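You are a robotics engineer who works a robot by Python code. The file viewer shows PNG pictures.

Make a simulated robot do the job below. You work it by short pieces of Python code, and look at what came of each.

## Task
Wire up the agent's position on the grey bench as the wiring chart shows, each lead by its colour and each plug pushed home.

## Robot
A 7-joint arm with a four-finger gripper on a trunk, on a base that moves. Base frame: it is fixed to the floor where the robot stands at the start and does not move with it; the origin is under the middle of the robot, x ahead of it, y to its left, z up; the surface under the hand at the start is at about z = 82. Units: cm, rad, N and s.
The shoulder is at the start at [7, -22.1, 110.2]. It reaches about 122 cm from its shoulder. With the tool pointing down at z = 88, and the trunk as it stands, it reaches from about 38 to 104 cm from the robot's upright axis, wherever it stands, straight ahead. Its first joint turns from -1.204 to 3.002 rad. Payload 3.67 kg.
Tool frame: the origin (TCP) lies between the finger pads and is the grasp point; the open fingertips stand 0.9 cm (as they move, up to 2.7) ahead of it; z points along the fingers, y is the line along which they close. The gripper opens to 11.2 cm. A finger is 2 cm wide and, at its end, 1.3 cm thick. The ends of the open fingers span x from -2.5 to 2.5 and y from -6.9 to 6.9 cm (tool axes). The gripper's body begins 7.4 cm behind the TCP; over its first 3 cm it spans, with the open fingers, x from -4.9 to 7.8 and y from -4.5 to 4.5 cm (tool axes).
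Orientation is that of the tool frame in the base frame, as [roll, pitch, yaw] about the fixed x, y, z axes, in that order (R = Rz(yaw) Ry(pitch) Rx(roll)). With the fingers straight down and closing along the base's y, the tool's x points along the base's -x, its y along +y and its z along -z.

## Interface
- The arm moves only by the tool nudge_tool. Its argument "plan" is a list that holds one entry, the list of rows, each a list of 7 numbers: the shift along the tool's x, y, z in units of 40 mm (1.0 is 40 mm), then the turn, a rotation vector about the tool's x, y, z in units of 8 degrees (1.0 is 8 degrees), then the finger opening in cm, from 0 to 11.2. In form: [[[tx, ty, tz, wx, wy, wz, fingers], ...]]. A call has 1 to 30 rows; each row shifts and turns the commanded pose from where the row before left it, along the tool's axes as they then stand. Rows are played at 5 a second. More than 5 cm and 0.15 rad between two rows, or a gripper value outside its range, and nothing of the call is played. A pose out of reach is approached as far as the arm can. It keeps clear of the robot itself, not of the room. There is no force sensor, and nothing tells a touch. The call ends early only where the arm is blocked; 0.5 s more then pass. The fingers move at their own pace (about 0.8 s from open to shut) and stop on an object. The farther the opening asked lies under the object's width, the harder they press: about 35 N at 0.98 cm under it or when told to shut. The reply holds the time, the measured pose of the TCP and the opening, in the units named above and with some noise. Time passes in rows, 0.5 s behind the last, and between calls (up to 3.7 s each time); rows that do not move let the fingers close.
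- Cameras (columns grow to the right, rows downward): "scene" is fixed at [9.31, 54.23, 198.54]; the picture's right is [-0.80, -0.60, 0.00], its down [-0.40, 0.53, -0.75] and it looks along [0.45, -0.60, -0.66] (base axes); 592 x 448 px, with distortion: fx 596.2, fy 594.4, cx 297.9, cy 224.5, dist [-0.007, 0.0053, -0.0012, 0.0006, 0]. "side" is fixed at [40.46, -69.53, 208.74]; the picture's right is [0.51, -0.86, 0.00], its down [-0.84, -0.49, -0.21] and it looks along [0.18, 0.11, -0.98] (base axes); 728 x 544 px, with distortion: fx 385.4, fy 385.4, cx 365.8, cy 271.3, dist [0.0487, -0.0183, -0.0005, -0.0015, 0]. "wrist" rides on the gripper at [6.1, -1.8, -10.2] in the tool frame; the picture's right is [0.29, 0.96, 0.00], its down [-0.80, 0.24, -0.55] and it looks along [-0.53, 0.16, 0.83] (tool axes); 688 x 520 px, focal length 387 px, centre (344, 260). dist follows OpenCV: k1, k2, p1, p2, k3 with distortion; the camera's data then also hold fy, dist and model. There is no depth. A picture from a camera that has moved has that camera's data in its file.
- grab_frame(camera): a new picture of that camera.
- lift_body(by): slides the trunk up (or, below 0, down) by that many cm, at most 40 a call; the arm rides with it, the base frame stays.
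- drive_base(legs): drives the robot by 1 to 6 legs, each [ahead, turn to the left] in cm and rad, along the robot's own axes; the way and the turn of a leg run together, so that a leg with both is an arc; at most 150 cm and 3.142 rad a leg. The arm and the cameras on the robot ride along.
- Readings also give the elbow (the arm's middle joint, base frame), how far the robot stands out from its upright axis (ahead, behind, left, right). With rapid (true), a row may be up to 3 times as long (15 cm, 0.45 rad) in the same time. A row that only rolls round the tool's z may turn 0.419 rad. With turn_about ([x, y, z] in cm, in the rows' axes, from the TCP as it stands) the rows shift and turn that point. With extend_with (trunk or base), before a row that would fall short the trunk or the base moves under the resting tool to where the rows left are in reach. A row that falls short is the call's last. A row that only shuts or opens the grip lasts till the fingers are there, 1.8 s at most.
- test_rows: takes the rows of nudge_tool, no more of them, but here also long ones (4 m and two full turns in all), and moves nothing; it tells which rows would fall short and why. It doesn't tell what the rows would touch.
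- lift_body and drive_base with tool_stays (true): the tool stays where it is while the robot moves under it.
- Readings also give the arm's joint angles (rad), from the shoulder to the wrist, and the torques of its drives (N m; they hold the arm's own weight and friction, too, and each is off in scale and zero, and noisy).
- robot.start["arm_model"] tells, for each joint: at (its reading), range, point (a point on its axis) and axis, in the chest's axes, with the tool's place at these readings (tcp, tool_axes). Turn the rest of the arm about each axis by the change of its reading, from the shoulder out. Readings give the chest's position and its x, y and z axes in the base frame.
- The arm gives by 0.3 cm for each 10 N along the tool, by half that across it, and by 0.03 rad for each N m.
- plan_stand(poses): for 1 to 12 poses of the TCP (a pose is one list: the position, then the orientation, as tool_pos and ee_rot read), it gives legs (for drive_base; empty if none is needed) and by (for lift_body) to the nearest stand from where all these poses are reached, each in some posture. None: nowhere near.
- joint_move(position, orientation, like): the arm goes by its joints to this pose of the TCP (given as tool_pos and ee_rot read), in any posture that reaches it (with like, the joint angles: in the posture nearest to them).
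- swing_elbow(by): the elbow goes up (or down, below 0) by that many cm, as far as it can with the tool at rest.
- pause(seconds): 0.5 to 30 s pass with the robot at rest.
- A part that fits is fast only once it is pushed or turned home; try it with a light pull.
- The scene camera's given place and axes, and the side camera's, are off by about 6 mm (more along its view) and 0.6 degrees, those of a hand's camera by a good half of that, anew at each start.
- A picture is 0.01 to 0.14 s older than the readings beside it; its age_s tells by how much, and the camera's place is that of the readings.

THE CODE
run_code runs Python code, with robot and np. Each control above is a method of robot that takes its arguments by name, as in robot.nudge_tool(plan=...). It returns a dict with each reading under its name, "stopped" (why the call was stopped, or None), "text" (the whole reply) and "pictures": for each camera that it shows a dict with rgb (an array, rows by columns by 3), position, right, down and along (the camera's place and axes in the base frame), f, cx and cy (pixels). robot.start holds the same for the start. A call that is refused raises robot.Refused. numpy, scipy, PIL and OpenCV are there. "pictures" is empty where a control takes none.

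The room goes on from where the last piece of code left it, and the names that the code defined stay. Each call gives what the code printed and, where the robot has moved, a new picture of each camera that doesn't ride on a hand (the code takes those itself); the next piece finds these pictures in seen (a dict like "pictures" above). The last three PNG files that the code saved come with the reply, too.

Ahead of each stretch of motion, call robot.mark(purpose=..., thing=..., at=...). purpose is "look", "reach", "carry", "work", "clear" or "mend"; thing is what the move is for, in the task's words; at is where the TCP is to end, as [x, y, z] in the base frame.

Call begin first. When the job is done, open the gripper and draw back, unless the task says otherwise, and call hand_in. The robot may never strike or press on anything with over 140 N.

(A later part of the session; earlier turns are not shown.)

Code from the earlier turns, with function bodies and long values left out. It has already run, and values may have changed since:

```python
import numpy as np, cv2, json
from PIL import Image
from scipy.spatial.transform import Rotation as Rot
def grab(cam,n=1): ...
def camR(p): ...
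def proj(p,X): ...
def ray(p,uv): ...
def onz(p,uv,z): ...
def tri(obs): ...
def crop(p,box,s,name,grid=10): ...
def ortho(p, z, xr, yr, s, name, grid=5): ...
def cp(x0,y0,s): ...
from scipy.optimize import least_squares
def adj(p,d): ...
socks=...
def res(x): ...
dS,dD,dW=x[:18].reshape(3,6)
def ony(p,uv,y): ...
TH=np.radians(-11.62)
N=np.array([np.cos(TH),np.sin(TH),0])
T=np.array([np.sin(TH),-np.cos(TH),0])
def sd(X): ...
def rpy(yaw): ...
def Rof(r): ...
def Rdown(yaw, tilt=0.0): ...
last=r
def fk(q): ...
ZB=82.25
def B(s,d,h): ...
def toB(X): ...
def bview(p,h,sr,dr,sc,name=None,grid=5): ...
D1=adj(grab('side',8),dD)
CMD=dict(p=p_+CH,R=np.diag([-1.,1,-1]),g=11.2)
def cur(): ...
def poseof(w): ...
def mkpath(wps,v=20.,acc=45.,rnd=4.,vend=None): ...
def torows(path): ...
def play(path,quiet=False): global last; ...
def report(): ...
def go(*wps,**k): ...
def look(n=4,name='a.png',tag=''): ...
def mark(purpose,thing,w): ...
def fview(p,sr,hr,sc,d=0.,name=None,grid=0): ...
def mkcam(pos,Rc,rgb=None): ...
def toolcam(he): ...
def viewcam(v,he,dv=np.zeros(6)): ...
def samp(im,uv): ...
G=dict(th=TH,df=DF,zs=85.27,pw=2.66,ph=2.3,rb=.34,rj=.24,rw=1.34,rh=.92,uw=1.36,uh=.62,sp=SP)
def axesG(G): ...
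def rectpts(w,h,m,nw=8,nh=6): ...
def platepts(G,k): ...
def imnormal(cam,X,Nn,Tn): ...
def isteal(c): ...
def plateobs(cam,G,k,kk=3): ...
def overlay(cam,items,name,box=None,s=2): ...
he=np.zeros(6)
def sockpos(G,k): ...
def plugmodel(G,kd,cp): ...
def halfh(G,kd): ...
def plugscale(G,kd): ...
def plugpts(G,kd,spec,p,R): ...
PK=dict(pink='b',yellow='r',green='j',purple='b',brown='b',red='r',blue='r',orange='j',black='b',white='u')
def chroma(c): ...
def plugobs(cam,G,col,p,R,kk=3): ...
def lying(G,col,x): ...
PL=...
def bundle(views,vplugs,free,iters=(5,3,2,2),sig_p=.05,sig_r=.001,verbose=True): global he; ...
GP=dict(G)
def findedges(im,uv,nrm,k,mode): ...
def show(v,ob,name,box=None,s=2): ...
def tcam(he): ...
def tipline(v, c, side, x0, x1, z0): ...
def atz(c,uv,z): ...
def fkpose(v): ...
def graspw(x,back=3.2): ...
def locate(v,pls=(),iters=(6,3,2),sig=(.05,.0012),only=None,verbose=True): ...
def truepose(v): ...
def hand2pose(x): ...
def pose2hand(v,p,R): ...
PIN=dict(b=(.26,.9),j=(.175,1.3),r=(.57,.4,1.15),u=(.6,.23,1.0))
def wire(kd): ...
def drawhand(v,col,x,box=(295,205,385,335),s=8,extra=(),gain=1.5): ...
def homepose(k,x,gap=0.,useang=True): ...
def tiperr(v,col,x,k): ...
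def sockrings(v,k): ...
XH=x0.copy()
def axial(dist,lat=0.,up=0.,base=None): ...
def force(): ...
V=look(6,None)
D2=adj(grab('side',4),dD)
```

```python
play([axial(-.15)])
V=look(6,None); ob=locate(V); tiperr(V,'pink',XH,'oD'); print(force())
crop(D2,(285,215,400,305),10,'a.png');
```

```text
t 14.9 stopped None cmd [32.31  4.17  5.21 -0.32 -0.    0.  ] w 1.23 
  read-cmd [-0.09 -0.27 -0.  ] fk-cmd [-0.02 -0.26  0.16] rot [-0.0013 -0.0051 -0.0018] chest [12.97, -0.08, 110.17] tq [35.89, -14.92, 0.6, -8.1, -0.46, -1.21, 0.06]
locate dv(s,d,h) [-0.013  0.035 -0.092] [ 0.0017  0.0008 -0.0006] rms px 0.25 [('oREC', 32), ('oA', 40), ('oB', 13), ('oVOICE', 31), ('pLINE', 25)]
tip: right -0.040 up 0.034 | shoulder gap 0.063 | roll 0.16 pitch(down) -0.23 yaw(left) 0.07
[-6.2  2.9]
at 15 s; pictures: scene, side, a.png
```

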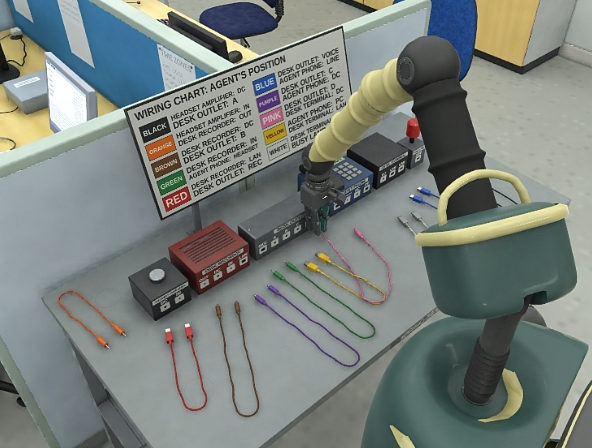

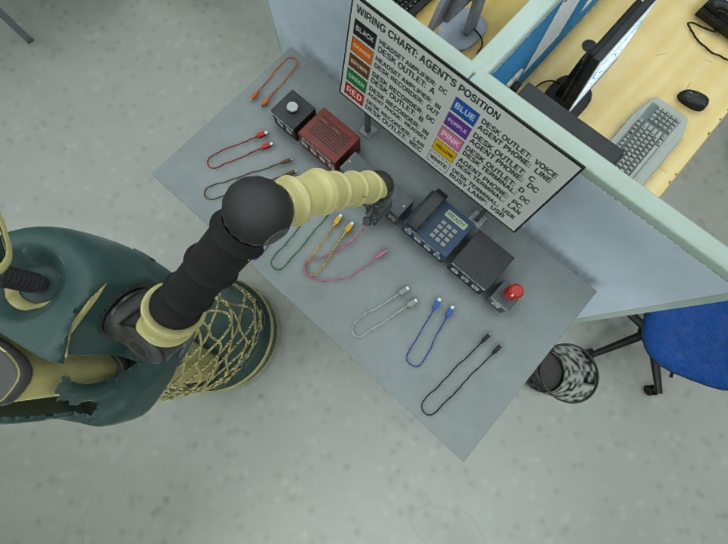

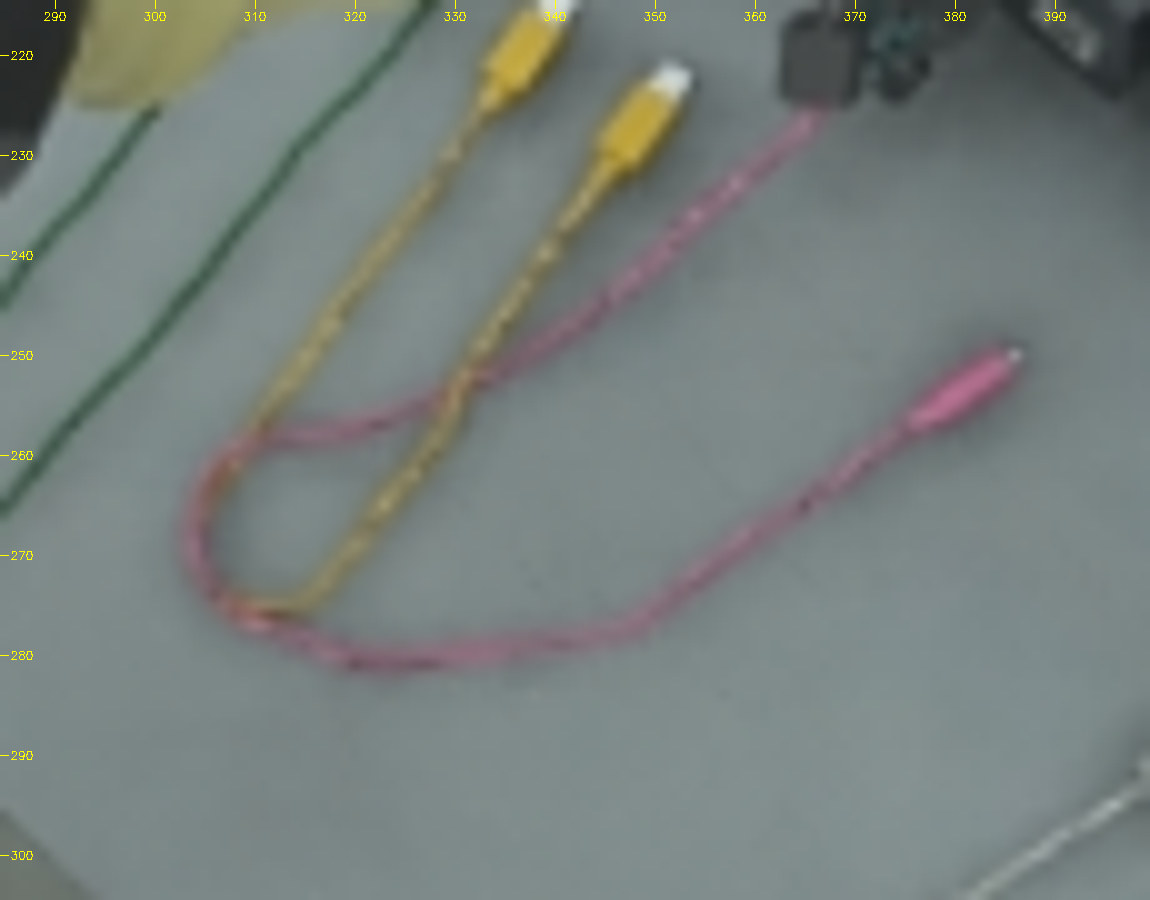

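```python
def tofk(p):
    # fixed cameras moved into the frame that the arm's joints and the wrist camera give
    q=dict(p); piv=B(28,0,0); Rm=Rot.from_euler('z',G['th']-TH).as_matrix()
    q['position']=piv-N*.69+np.array([0,0,G['zb']-ZB])+.993*Rm@(p['position']-piv)
    for k in('right','down','along'): q[k]=Rm@p[k]
    return q
G['st']=67.9; G['sl']=80.4; GP.update(st=67.9,sl=80.4)
def side(n=4): return tofk(adj(grab('side',n),dD))
def scene(n=4): return tofk(adj(grab('scene',n),dS))
def fitplug(cam,k,iters=(8,4,2),verbose=True):
    col=k[:-1]; x=np.array(PL[k],float)
    for kk in iters:
        spec,ok,uv,nr=plugobs(cam,G,col,*lying(G,col,x),kk)
        if ok.sum()<6: print('plug not found',k,ok.sum()); return (k,spec,ok,uv,nr)
        x0=x.copy()
        def f(x):
            r=(((proj(cam,plugpts(G,PK[col],spec,*lying(G,col,x)))-uv)*nr).sum(1))[ok]/.5
            return np.r_[np.sign(r)*np.sqrt(2*(np.sqrt(1+r*r)-1)),(x-x0)/[1,1,15]]
        s=least_squares(f,x); x=s.x
    if verbose: print(k,np.round(x,2),'was',np.round(PL[k],2),'n',int(ok.sum()),'rms px',round(np.std(s.fun)*.5,2))
    PL[k]=list(x); return (k,spec,ok,uv,nr)
def release(thing,op=2.7):
    w=axial(.22); w[5]=op
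    return [w,w]
def leave(thing,nxt,k,via=(),op=2.7,h=6.,hup=8.,v=18,pre=3.6):
    """open, rise out from round the plug, and go on to over plug k"""
    w=axial(.22); w[5]=op; g=graspw(PL[k]); tgt=[g[0],g[1],h,PL[k][2],0,pre]
    up=w.copy(); up[2]=hup+1.; up[1]+=.6
    mark('clear',thing,up); play([w,w],quiet=True) if False else None
    old=dict(CMD); CMD['p'],CMD['R']=poseof(w); CMD['g']=op
    path=mkpath([up,*via,tgt],v=v,rnd=[1.5]+[6]*len(via)); CMD.update(old)
    path=np.vstack([w,w,path])
    mark('reach',nxt,tgt); return play(path)
DS=side(); PL['pink2']=[42.3,10.2,-12]; fitplug(DS,'pink2',(2,1.5))
leave('pink lead plug in D','second pink lead plug','pink2',via=[[40,11.5,8.2,-9,0,3.4]])
V=look(6); ob=locate(V); o=fitplug(viewcam(V,he,V['dv']),'pink2'); show(V,(ob[0],[o]),'a.png')
```

```text
pink2 [ 42.18  10.21 -13.48] was [ 42.3  10.2 -12. ] n 43 rms px 0.13
t 18.2 stopped None cmd [ 41.43  13.32   6.   -13.48  -0.     3.6 ] w 3.59 
  read-cmd [ 0.02 -0.11  0.05] fk-cmd [-0.03  0.05  0.15] rot [-0.0003 -0.0026 -0.0023] chest [12.91, -0.07, 110.17] tq [29.64, -21.75, 3.62, -10.58, -0.1, 0.05, 0.17]
locate dv(s,d,h) [-0.017 -0.023 -0.016] [ 0.0022 -0.0003 -0.0007] rms px 0.18 [('oB', 40), ('oVOICE', 8), ('pLINE', 31), ('pPC', 40)]
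pink2 [ 42.15  10.16 -13.47] was [ 42.18  10.21 -13.48] n 43 rms px 0.17
at 18 s; pictures: scene, side, a.png
```

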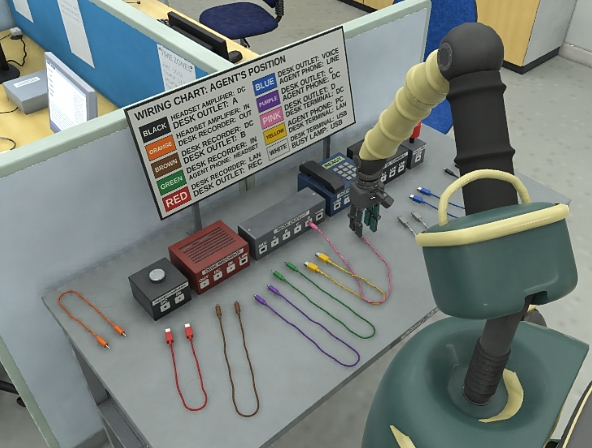

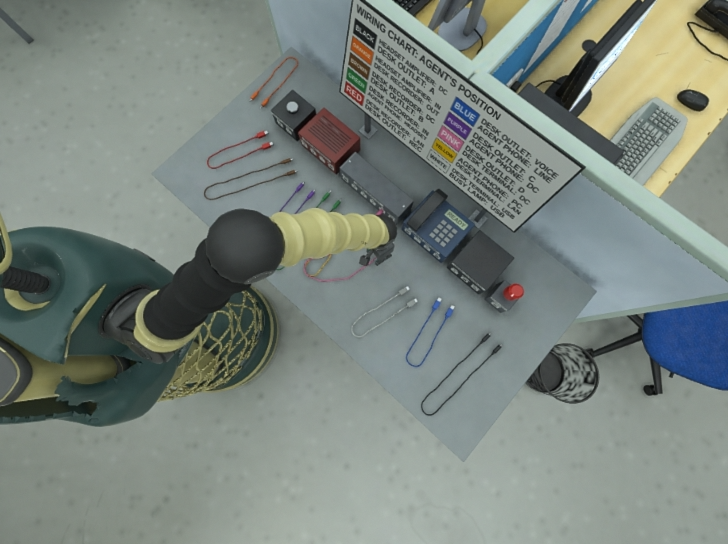

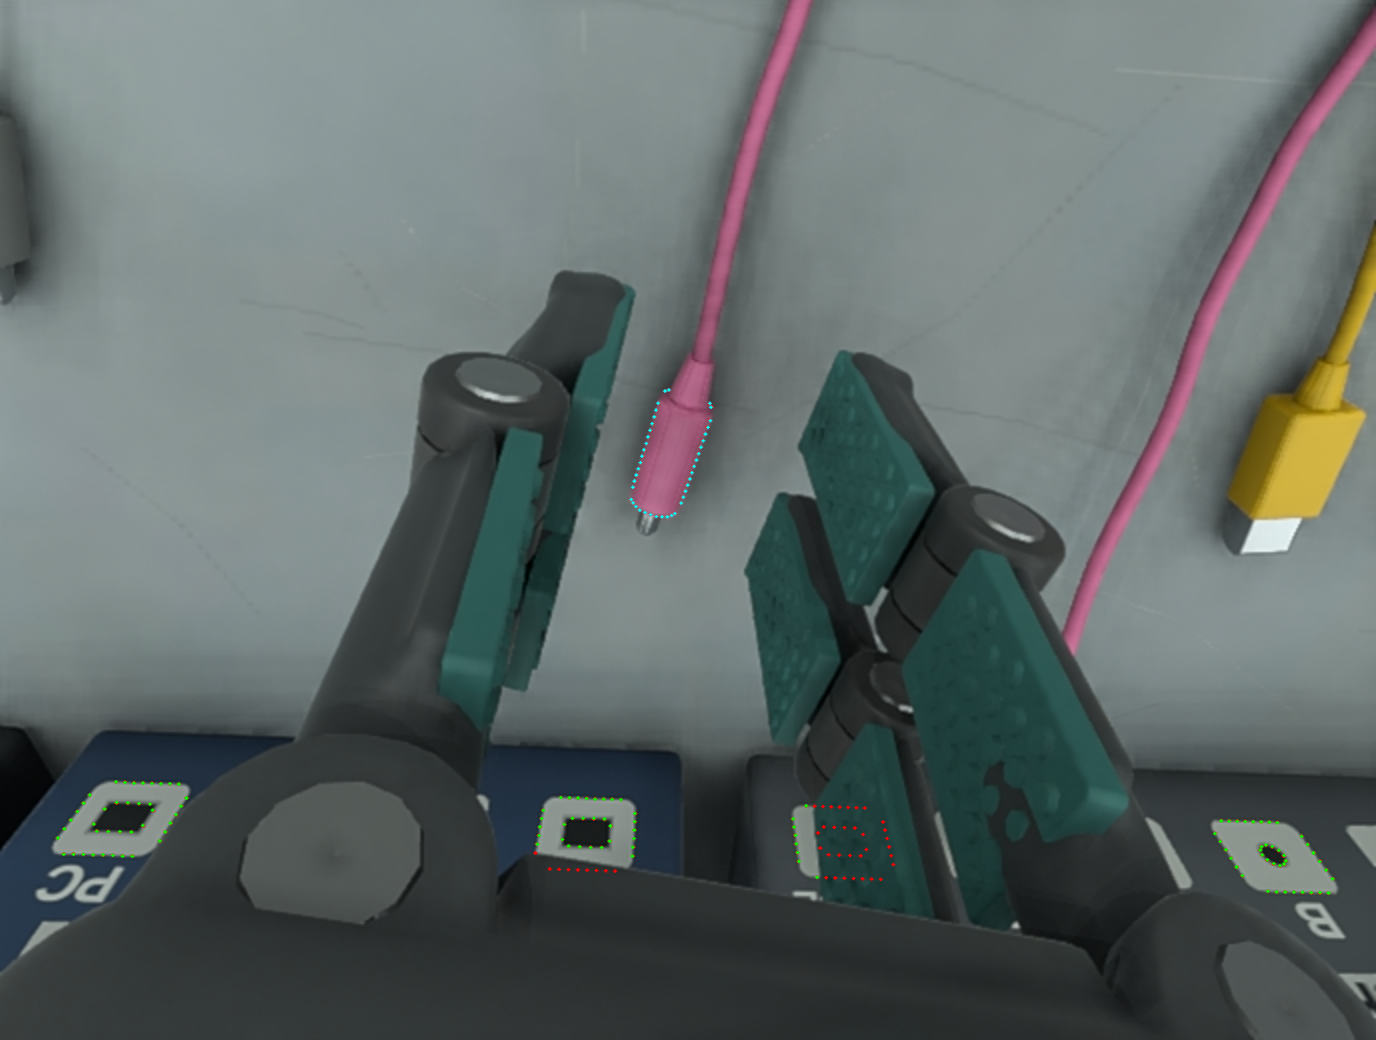

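```python
def trackerr(v):
    tp,tR=truepose(v); return toB(tp)-toB(v['cmd'][0])
def fithand(v,col,x0,iters=(4,2,1.5),sig=(.15,.06,.02,.002,.003,.02),verbose=True):
    c=tcam(he); c['rgb']=v['rgb']; x=np.array(x0,float); kd=PK[col]; sig=np.array(sig)
    for kk in iters:
        spec,ok,uv,nr=plugobs(c,G,col,*hand2pose(x),kk)
        # only the side that the near finger does not hide
        ok=ok&(spec[:,1]>-.05)
        if ok.sum()<5: print('held plug not seen',ok.sum()); return x
        def f(x):
            r=(((proj(c,plugpts(G,kd,spec,*hand2pose(x)))-uv)*nr).sum(1))[ok]/.7
            return np.r_[np.sign(r)*np.sqrt(np.log1p(r*r)),(x-x0)/sig]
        s=least_squares(f,x,x_scale=sig); x=s.x
    if verbose: print('in hand',np.round(x,3),'prior',np.round(x0,3),'n',int(ok.sum()),'rms px',round(np.std(s.fun[:-6])*.7,2))
    return x
def grip(k,v,back=3.2,op=2.8,zc=2.83,tilt=0.):
    global XH,XP,VG
    e=trackerr(v); g=graspw(PL[k],back)
    w=[g[0]-e[0],g[1]-e[1]*.5,G['zb']-ZB+zc-np.clip(e[2],.08,.2),PL[k][2],tilt,op]
    mark('reach',k[:-1]+' lead plug',w)
    play(np.vstack([mkpath([w],v=8,acc=25),w[:5]+[0]]))
    VG=look(4,None); VG['dv']=v['dv'].copy()
    XP=pose2hand(VG,*lying(G,k[:-1],PL[k])); print('as it lay',np.round(XP,3),'tcp over bench %.3f'%(truepose(VG)[0][2]-G['zb']))
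    XP[1]=0; XP[5]=0
    if PK[k[:-1]] not in 'bj': XP[3]=0
    XH=fithand(VG,k[:-1],XP)
    return VG
grip('pink2',V); Image.fromarray(drawhand(VG,'pink',XH)).save('a.png')
```

```text
t 20.1 stopped None cmd [ 41.45  13.26   2.59 -13.47  -0.     0.  ] w 1.28 
  read-cmd [-0.02 -0.21 -0.11] fk-cmd [-0.11 -0.12  0.07] rot [-0.0048  0.0007 -0.0008] chest [12.91, -0.07, 110.17] tq [31.32, -20.63, 3.44, -9.07, -0.03, 0.17, -0.01]
as it lay [-3.071e+00 -1.320e-01  2.156e+00 -7.000e-03 -1.000e-03 -0.000e+00] tcp over bench 2.752
in hand [-3.170e+00 -2.000e-03  2.156e+00 -7.000e-03 -1.000e-03 -7.000e-03] prior [-3.071e+00  0.000e+00  2.156e+00 -7.000e-03 -1.000e-03  0.000e+00] n 21 rms px 0.16
at 20 s; pictures: scene, side, a.png
```

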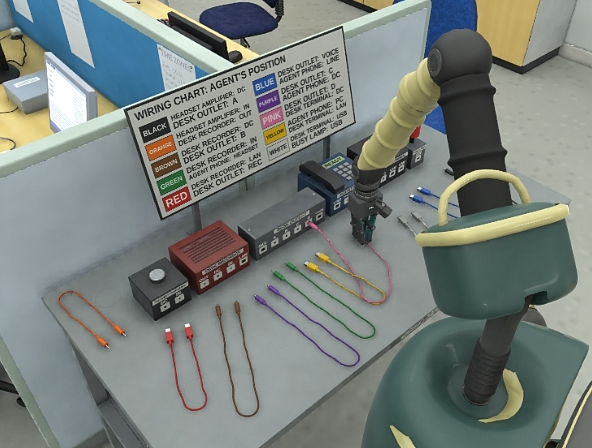

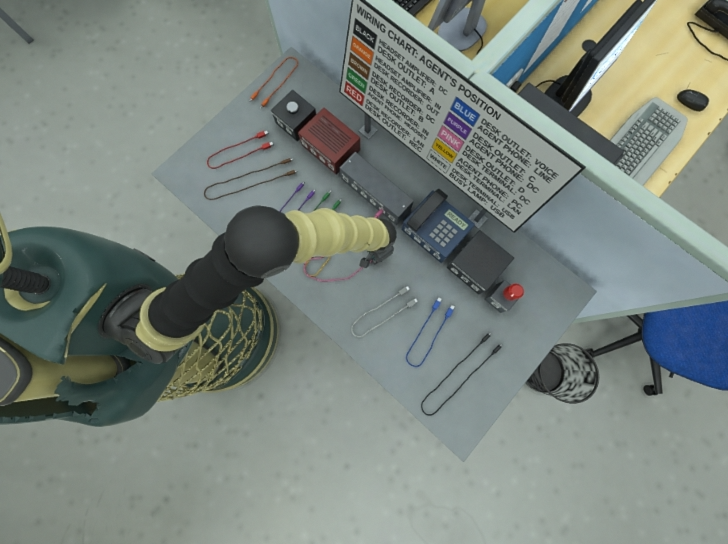

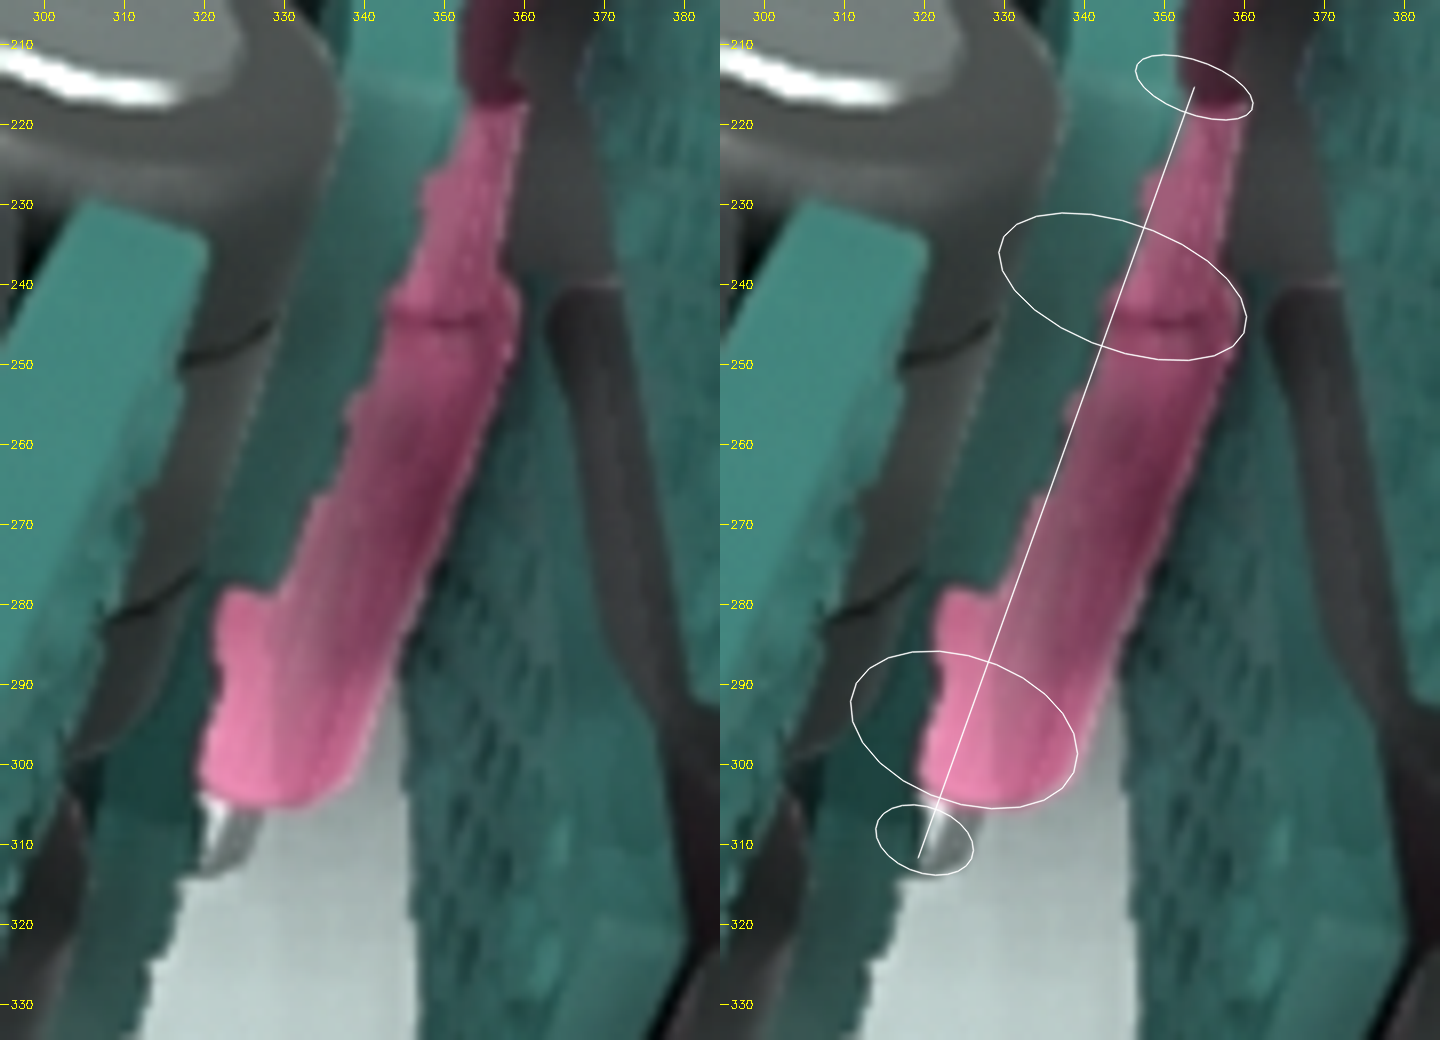

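```python
def locate2(v,free,iters=(8,4,2)):
    # as locate, with the sideways place of some devices free as well
    v.setdefault('dv',np.zeros(6)); sg=np.array([.07]*3+[.0015]*3+[.3]*len(free))
    for kk in iters:
        c=viewcam(v,he,v['dv']); o=[]
        for k in socks:
            q=plateobs(c,G,k,kk)
            if q is not None and q[0].sum()>=8: o.append((k,)+q)
        g0=np.array([G[k] for k in free])
        def f(x):
            g=dict(G); g.update(zip(free,g0+x[6:])); c=viewcam(v,he,x[:6])
            r=np.concatenate([(((proj(c,platepts(g,k)[0])-uv)*nr).sum(1))[ok] for k,ok,uv,nr in o])/.5
            return np.r_[np.sign(r)*np.sqrt(2*(np.sqrt(1+r*r)-1)),x/sg]
        s=least_squares(f,np.r_[v['dv'],0*g0],x_scale=sg); v['dv']=s.x[:6]; G.update(zip(free,g0+s.x[6:]))
    print({k:round(G[k],3) for k in free})
def carry(col,k,label,via=(),gap=None,v=16,hup=5.3,lead=2.5):
    gap=gap or PIN[PK[col]][-1]+.9
    x=XH.copy(); x[3:]=0
    hp=homepose(k,x,gap); hp[2]-=.04; c_=cur()
    mark('carry','%s lead plug to %s'%(col,label),hp)
    wps=[[c_[0],c_[1],hup,c_[3],0,0],*via,hp+[0,lead,0,0,0,0],hp]
    path=mkpath(wps,v=v,acc=35,rnd=[2]+[5]*len(via)+[2])
    if len(path)>30: play(path[:len(path)//2],quiet=True); path=path[len(path)//2:]
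    play(path)
def check(col,k,free=(),refit=True):
    global V,XH,ERR
    V=look(6,None)
    if free: locate2(V,list(free))
    ob=locate(V,sig=(.07,.0015))
    if refit: XH=fithand(V,col,XH)
    ERR=tiperr(V,col,XH,k); print('force',force())
    show(V,ob,'a.png'); Image.fromarray(drawhand(V,col,XH,box=(275,215,380,375),s=6,extra=sockrings(V,k))).save('b.png')
carry('pink','tDC','desk terminal DC',via=[[47,8.2,5.3,-8,0,0]])
check('pink','tDC',free=['st'])
```

```text
t 23.1 stopped None cmd [63.69  5.86  5.14 -0.32 -0.    0.  ] w 1.26 
  read-cmd [ 0.01 -0.09 -0.06] fk-cmd [ 0.01  0.13 -0.01] rot [-0.0022 -0.0032  0.005 ] chest [12.89, -0.09, 110.17] tq [27.7, -33.05, 5.82, -13.7, -0.1, 0.15, -0.1]
{'st': np.float64(67.871)}
locate dv(s,d,h) [-0.143  0.091  0.119] [ 0.0007 -0.0003  0.0009] rms px 0.25 [('pLINE', 16), ('pHEAD', 40), ('pDC', 26), ('tLAN', 22), ('tUSB', 40)]
in hand [-3.178e+00  1.000e-03  2.154e+00 -7.000e-03 -1.000e-03  3.000e-03] prior [-3.170e+00 -2.000e-03  2.156e+00 -7.000e-03 -1.000e-03 -7.000e-03] n 14 rms px 0.18
tip: right -0.092 up 0.081 | shoulder gap 2.002 | roll -0.22 pitch(down) -0.27 yaw(left) -0.09
force [-0.4 -0.2]
at 23 s; pictures: scene, side, a.png, b.png
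```

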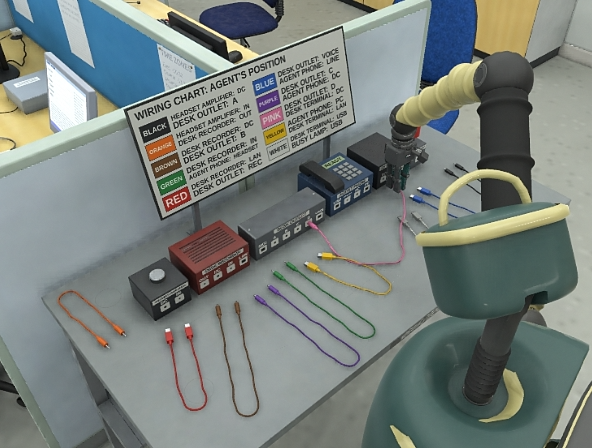

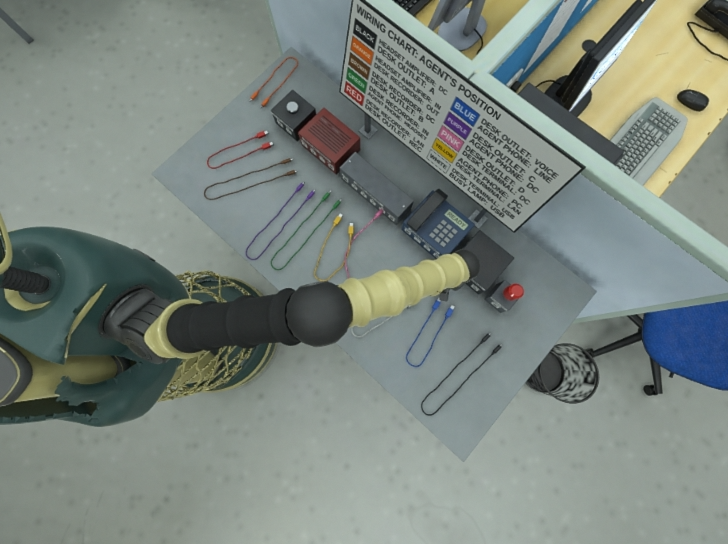

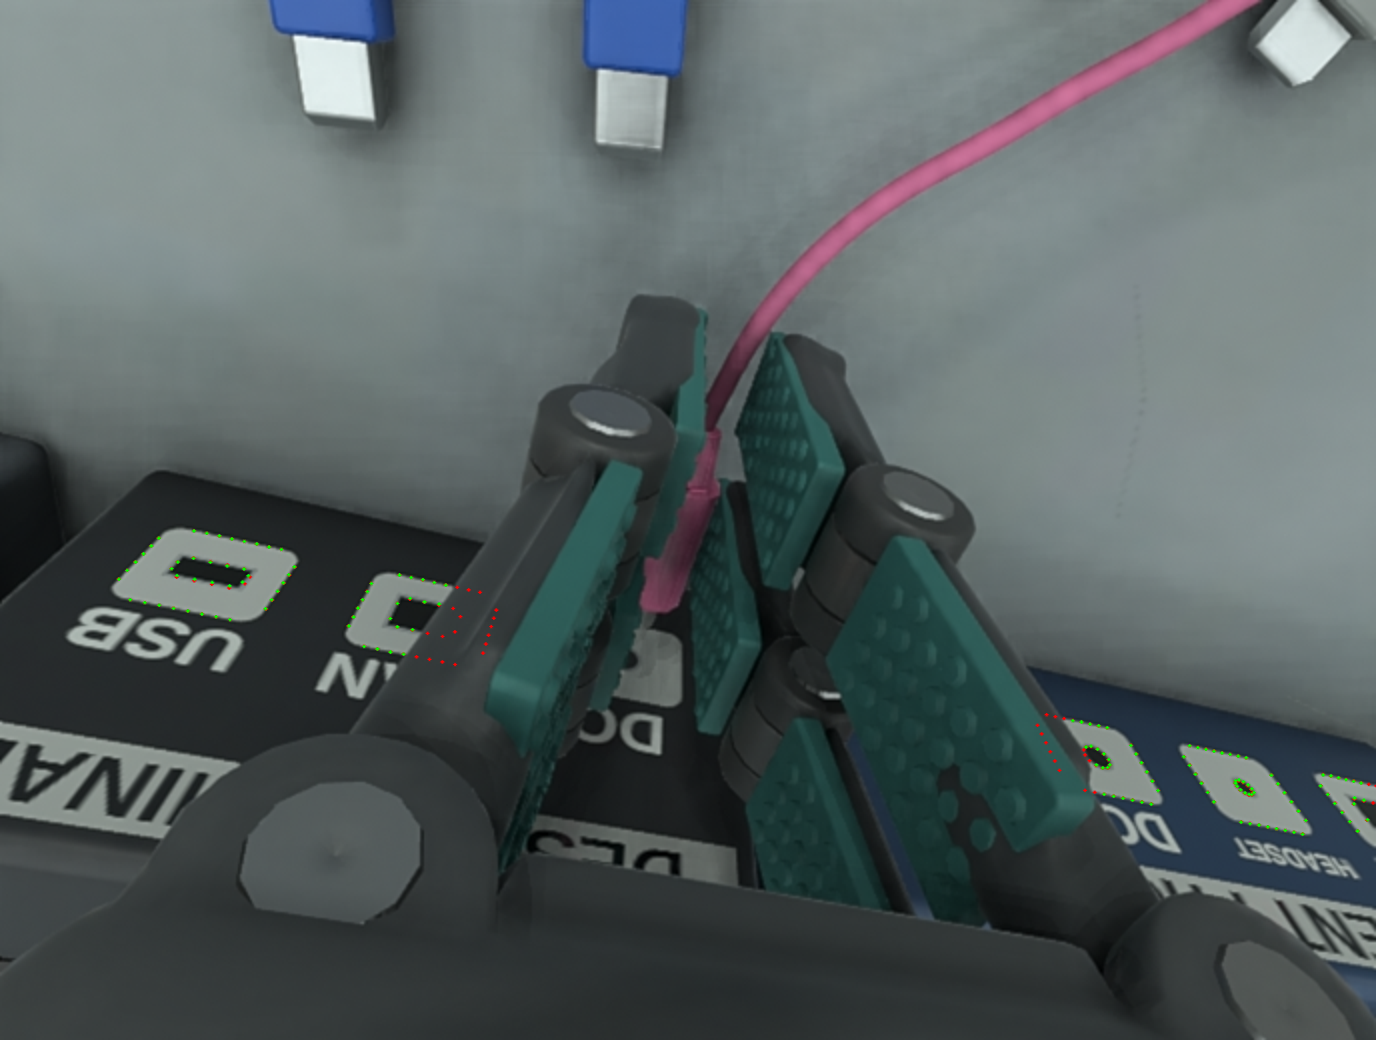

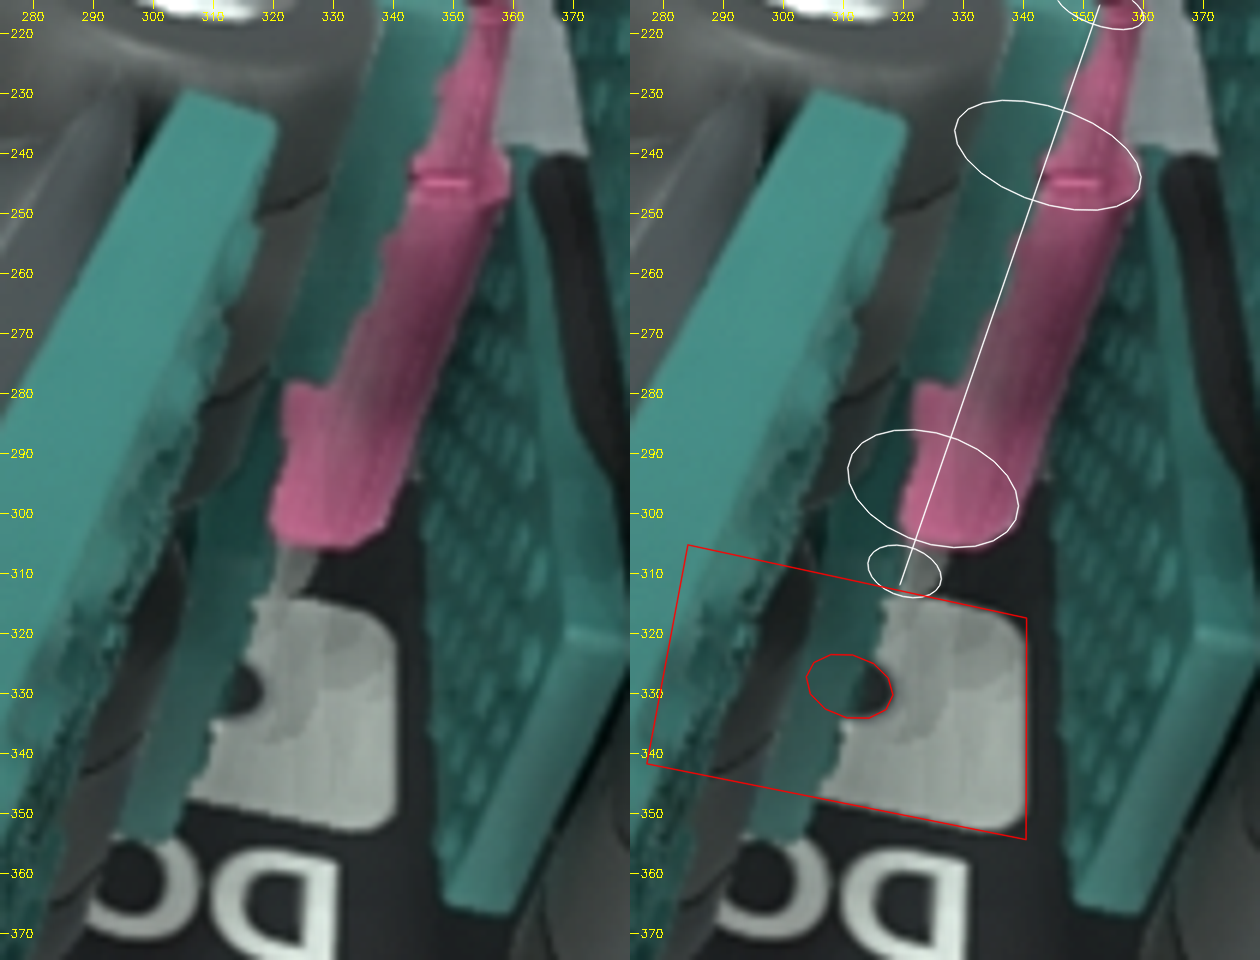

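```python
def push(col,k,label,over=.55):
    global BASE
    e,ang=ERR; pin=PIN[PK[col]][-1]
    w1=axial(max(.3,e[1]-pin-.45),-e[0],-e[2]); w2=axial(e[1]+over,-e[0],-e[2]); BASE=axial(e[1]-.05,-e[0],-e[2])
    mark('work','%s lead plug into %s'%(col,label),BASE)
    go(w1,w2,v=2.5,acc=10,rnd=.15)
    return state(col,k)
def state(col,k,name='a.png'):
    global V
    V=look(4,None); locate(V,sig=(.1,.002),verbose=False); e,ang=tiperr(V,col,XH,k); F=force(); print('force',F)
    Image.fromarray(drawhand(V,col,XH,box=(275,205,385,345),s=6,extra=sockrings(V,k))).save(name)
    return e,F
def tug(col,k,d=.23):
    c_=cur(); w=axial(-d,base=BASE)
    play([(c_+w)/2,w]); return state(col,k,'b.png')
e,F=push('pink','tDC','desk terminal DC')
if abs(e[1]-.05)<.07 and F[0]>9: tug('pink','tDC')
```

```text
t 24.9 stopped None cmd [63.79  3.31  5.06 -0.32 -0.    0.  ] w 1.26 
  read-cmd [-0.    0.4  -0.02] fk-cmd [-0.06  0.43  0.06] rot [-0.0007  0.0088  0.0004] chest [12.83, -0.01, 110.29] tq [32.57, -35.24, 12.59, -18.96, 0.94, 4.5, 0.18]
tip: right -0.027 up 0.026 | shoulder gap 0.005 | roll -0.34 pitch(down) 0.41 yaw(left) 0.12
force [18.1  1.3]
t 25.6 stopped None cmd [63.79  4.14  5.06 -0.32 -0.    0.  ] w 1.26 
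  read-cmd [-0.01 -0.4  -0.06] fk-cmd [ 0.01 -0.04  0.05] rot [ 0.0025 -0.0015  0.0038] chest [12.85, -0.11, 110.19] tq [29.54, -31.86, 6.67, -12.33, -0.04, 0.54, 0.12]
tip: right -0.032 up 0.036 | shoulder gap 0.013 | roll -0.55 pitch(down) -0.16 yaw(left) 0.06
force [1.1 0.1]
at 26 s; pictures: scene, side, a.png, b.png
```

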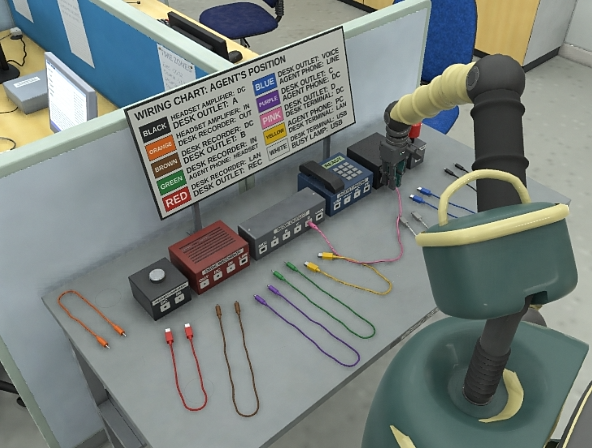

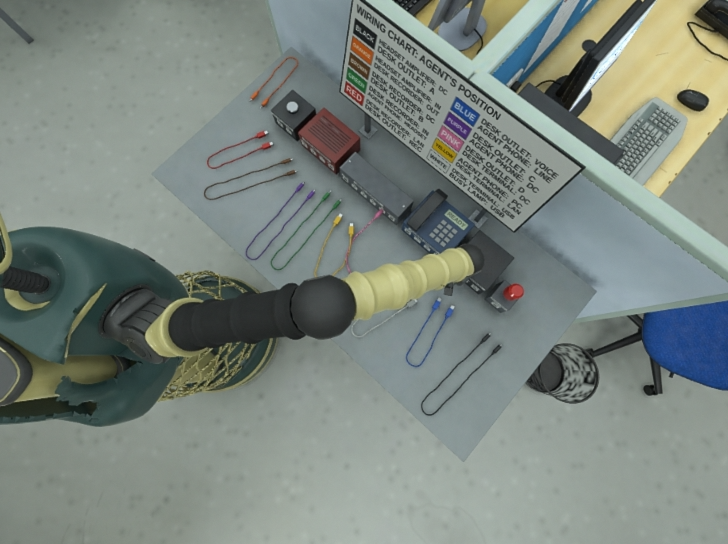

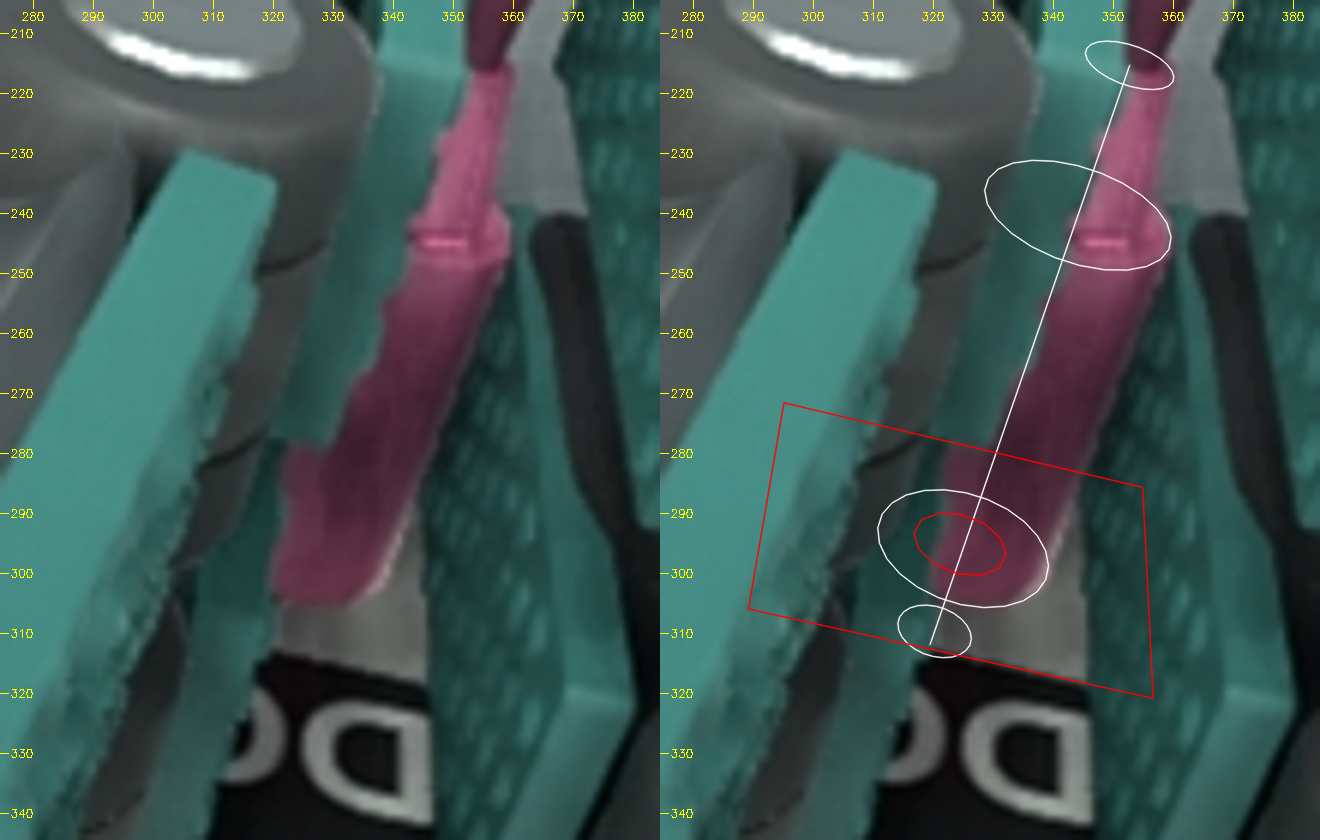

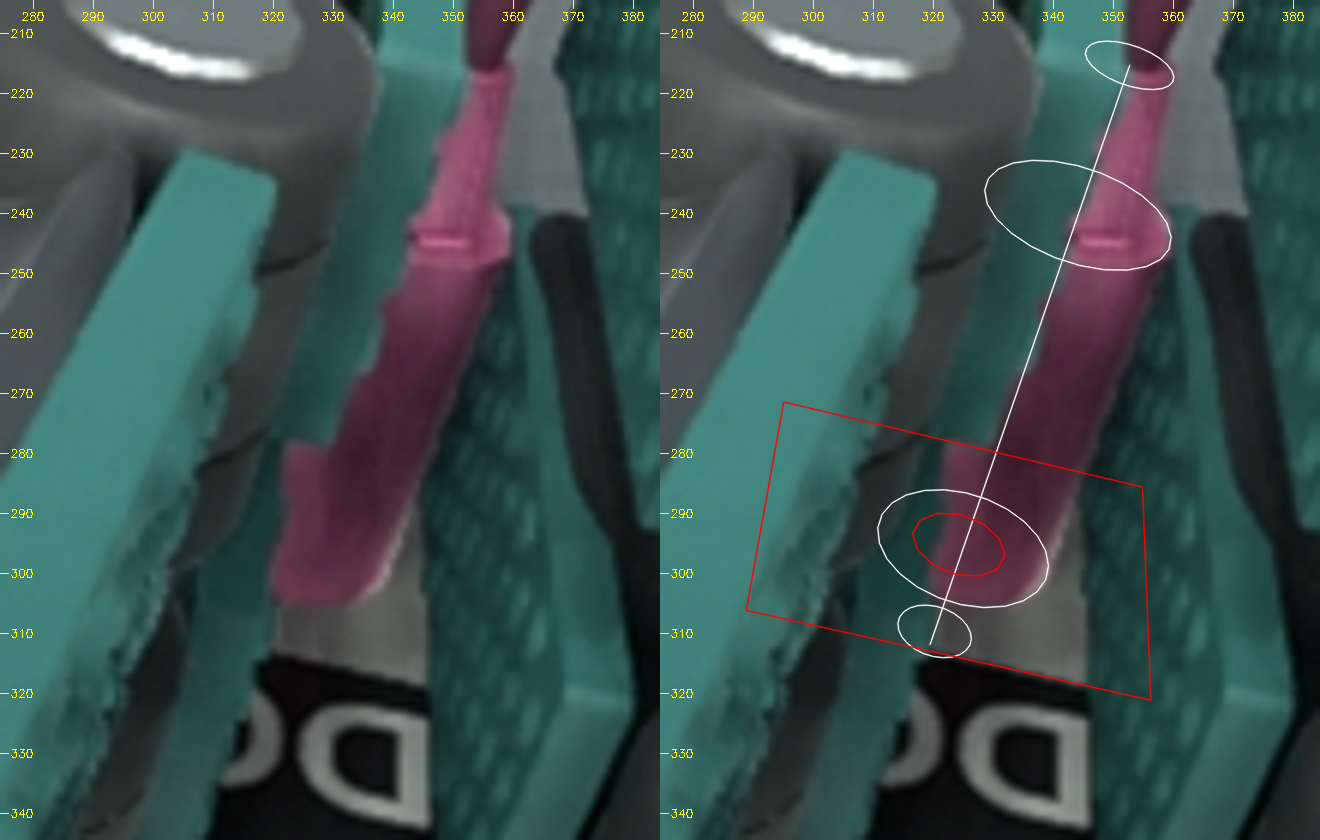

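```python
D1f=tofk(D1)
PL.update(blue1=[66.3,11.4,9],blue2=[71.1,10.6,9],white1=[55.9,15.4,-17],white2=[60.5,16.7,-17],black1=[85.2,9.0,-3],black2=[90,9.5,-3])
for k in('blue1','blue2','black1','black2'): fitplug(D1f,k,(3,2,1.5))
SS=scene(); bview(SS,.4,(10,80),(-2,42),20,'a.png')
bview(D1f,.45,(50,95),(5,25),30,'b.png',1);
```

```text
blue1 [66.43 11.46  3.76] was [66.3 11.4  9. ] n 46 rms px 0.16
blue2 [71.05 10.55  6.77] was [71.1 10.6  9. ] n 46 rms px 0.16
black1 [85.09  9.09 -5.57] was [85.2  9.  -3. ] n 43 rms px 0.12
black2 [89.86  9.54 -5.58] was [90.   9.5 -3. ] n 43 rms px 0.11
at 26 s; pictures: a.png, b.png
```

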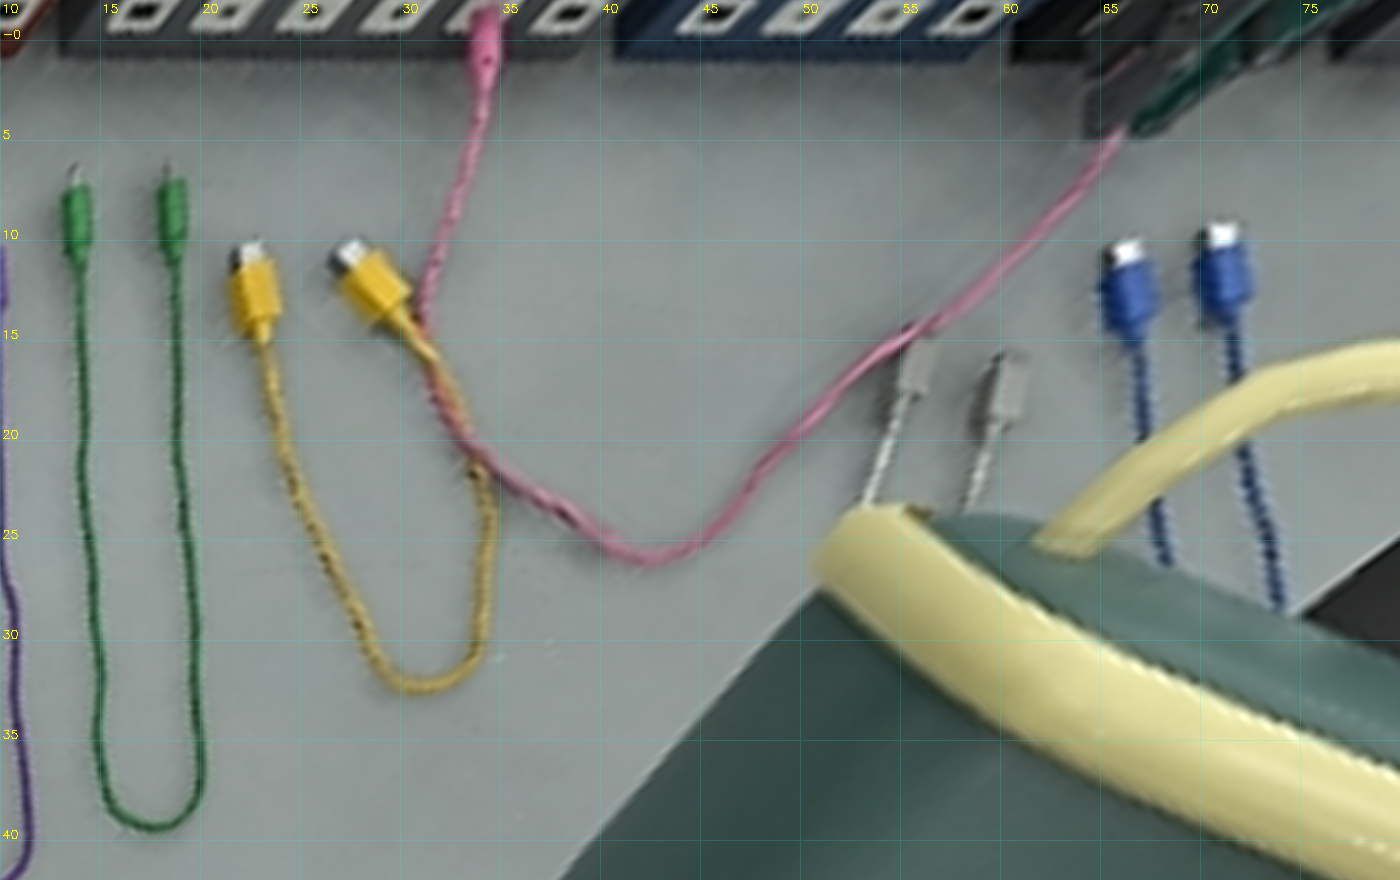

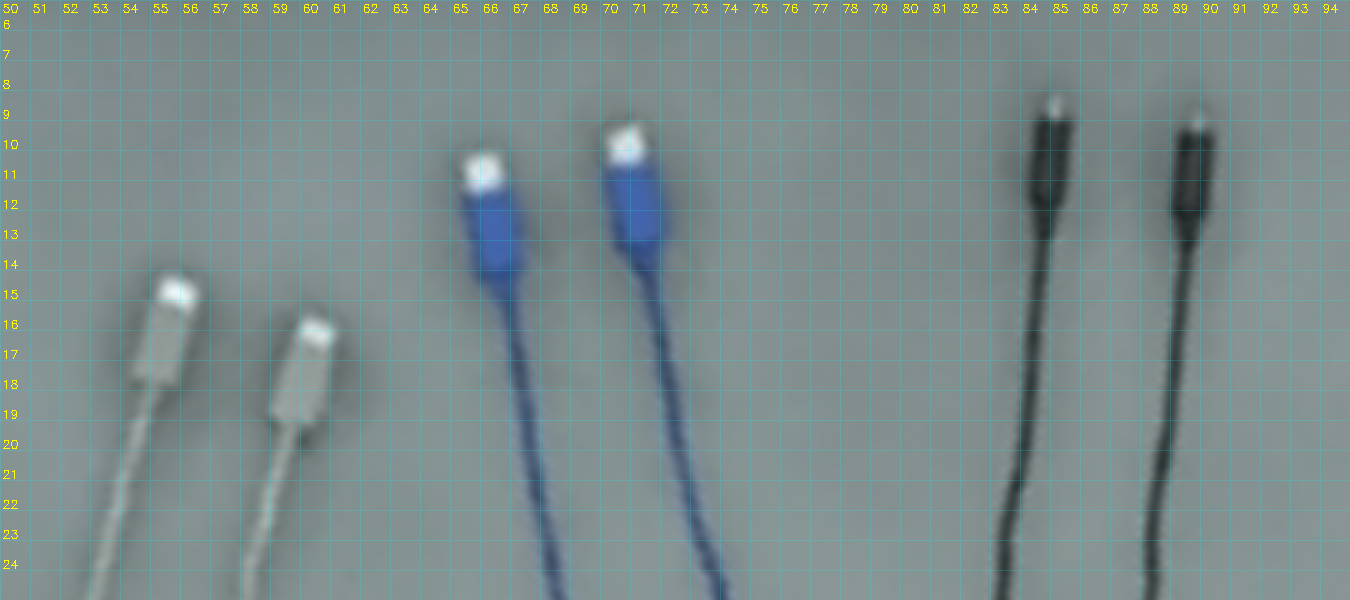

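```python
def pregrasp(k,others=(),free=()):
    global V
    V=look(6,None)
    if free: locate2(V,list(free))
    ob=locate(V,sig=(.07,.0015)); c=viewcam(V,he,V['dv']); o=[fitplug(c,j) for j in (k,*others)]; show(V,(ob[0],o),'a.png')
PL['blue1'][2]=5
leave('pink lead plug in terminal DC','blue lead plug','blue1',via=[[65.5,11.5,8.3,3,0,3.4]])
pregrasp('blue1',free=['sl'])
```

```text
t 28.3 stopped None cmd [66.71 14.64  6.    5.   -0.    3.6 ] w 3.48 
  read-cmd [-0.38 -0.45  0.02] fk-cmd [-0.34 -0.32  0.16] rot [ 0.0008 -0.0038  0.0065] chest [12.83, -0.07, 110.16] tq [21.99, -35.65, 7.53, -11.39, 0.1, 0.02, 0.05]
{'sl': np.float64(80.4)}
locate dv(s,d,h) [-0.146  0.076 -0.044] [0.0002 0.0004 0.001 ] rms px 0.32 [('tDC', 9), ('tLAN', 10)]
blue1 [66.22 11.45  9.5 ] was [66.43 11.46  5.  ] n 47 rms px 0.35
at 28 s; pictures: scene, side, a.png
```

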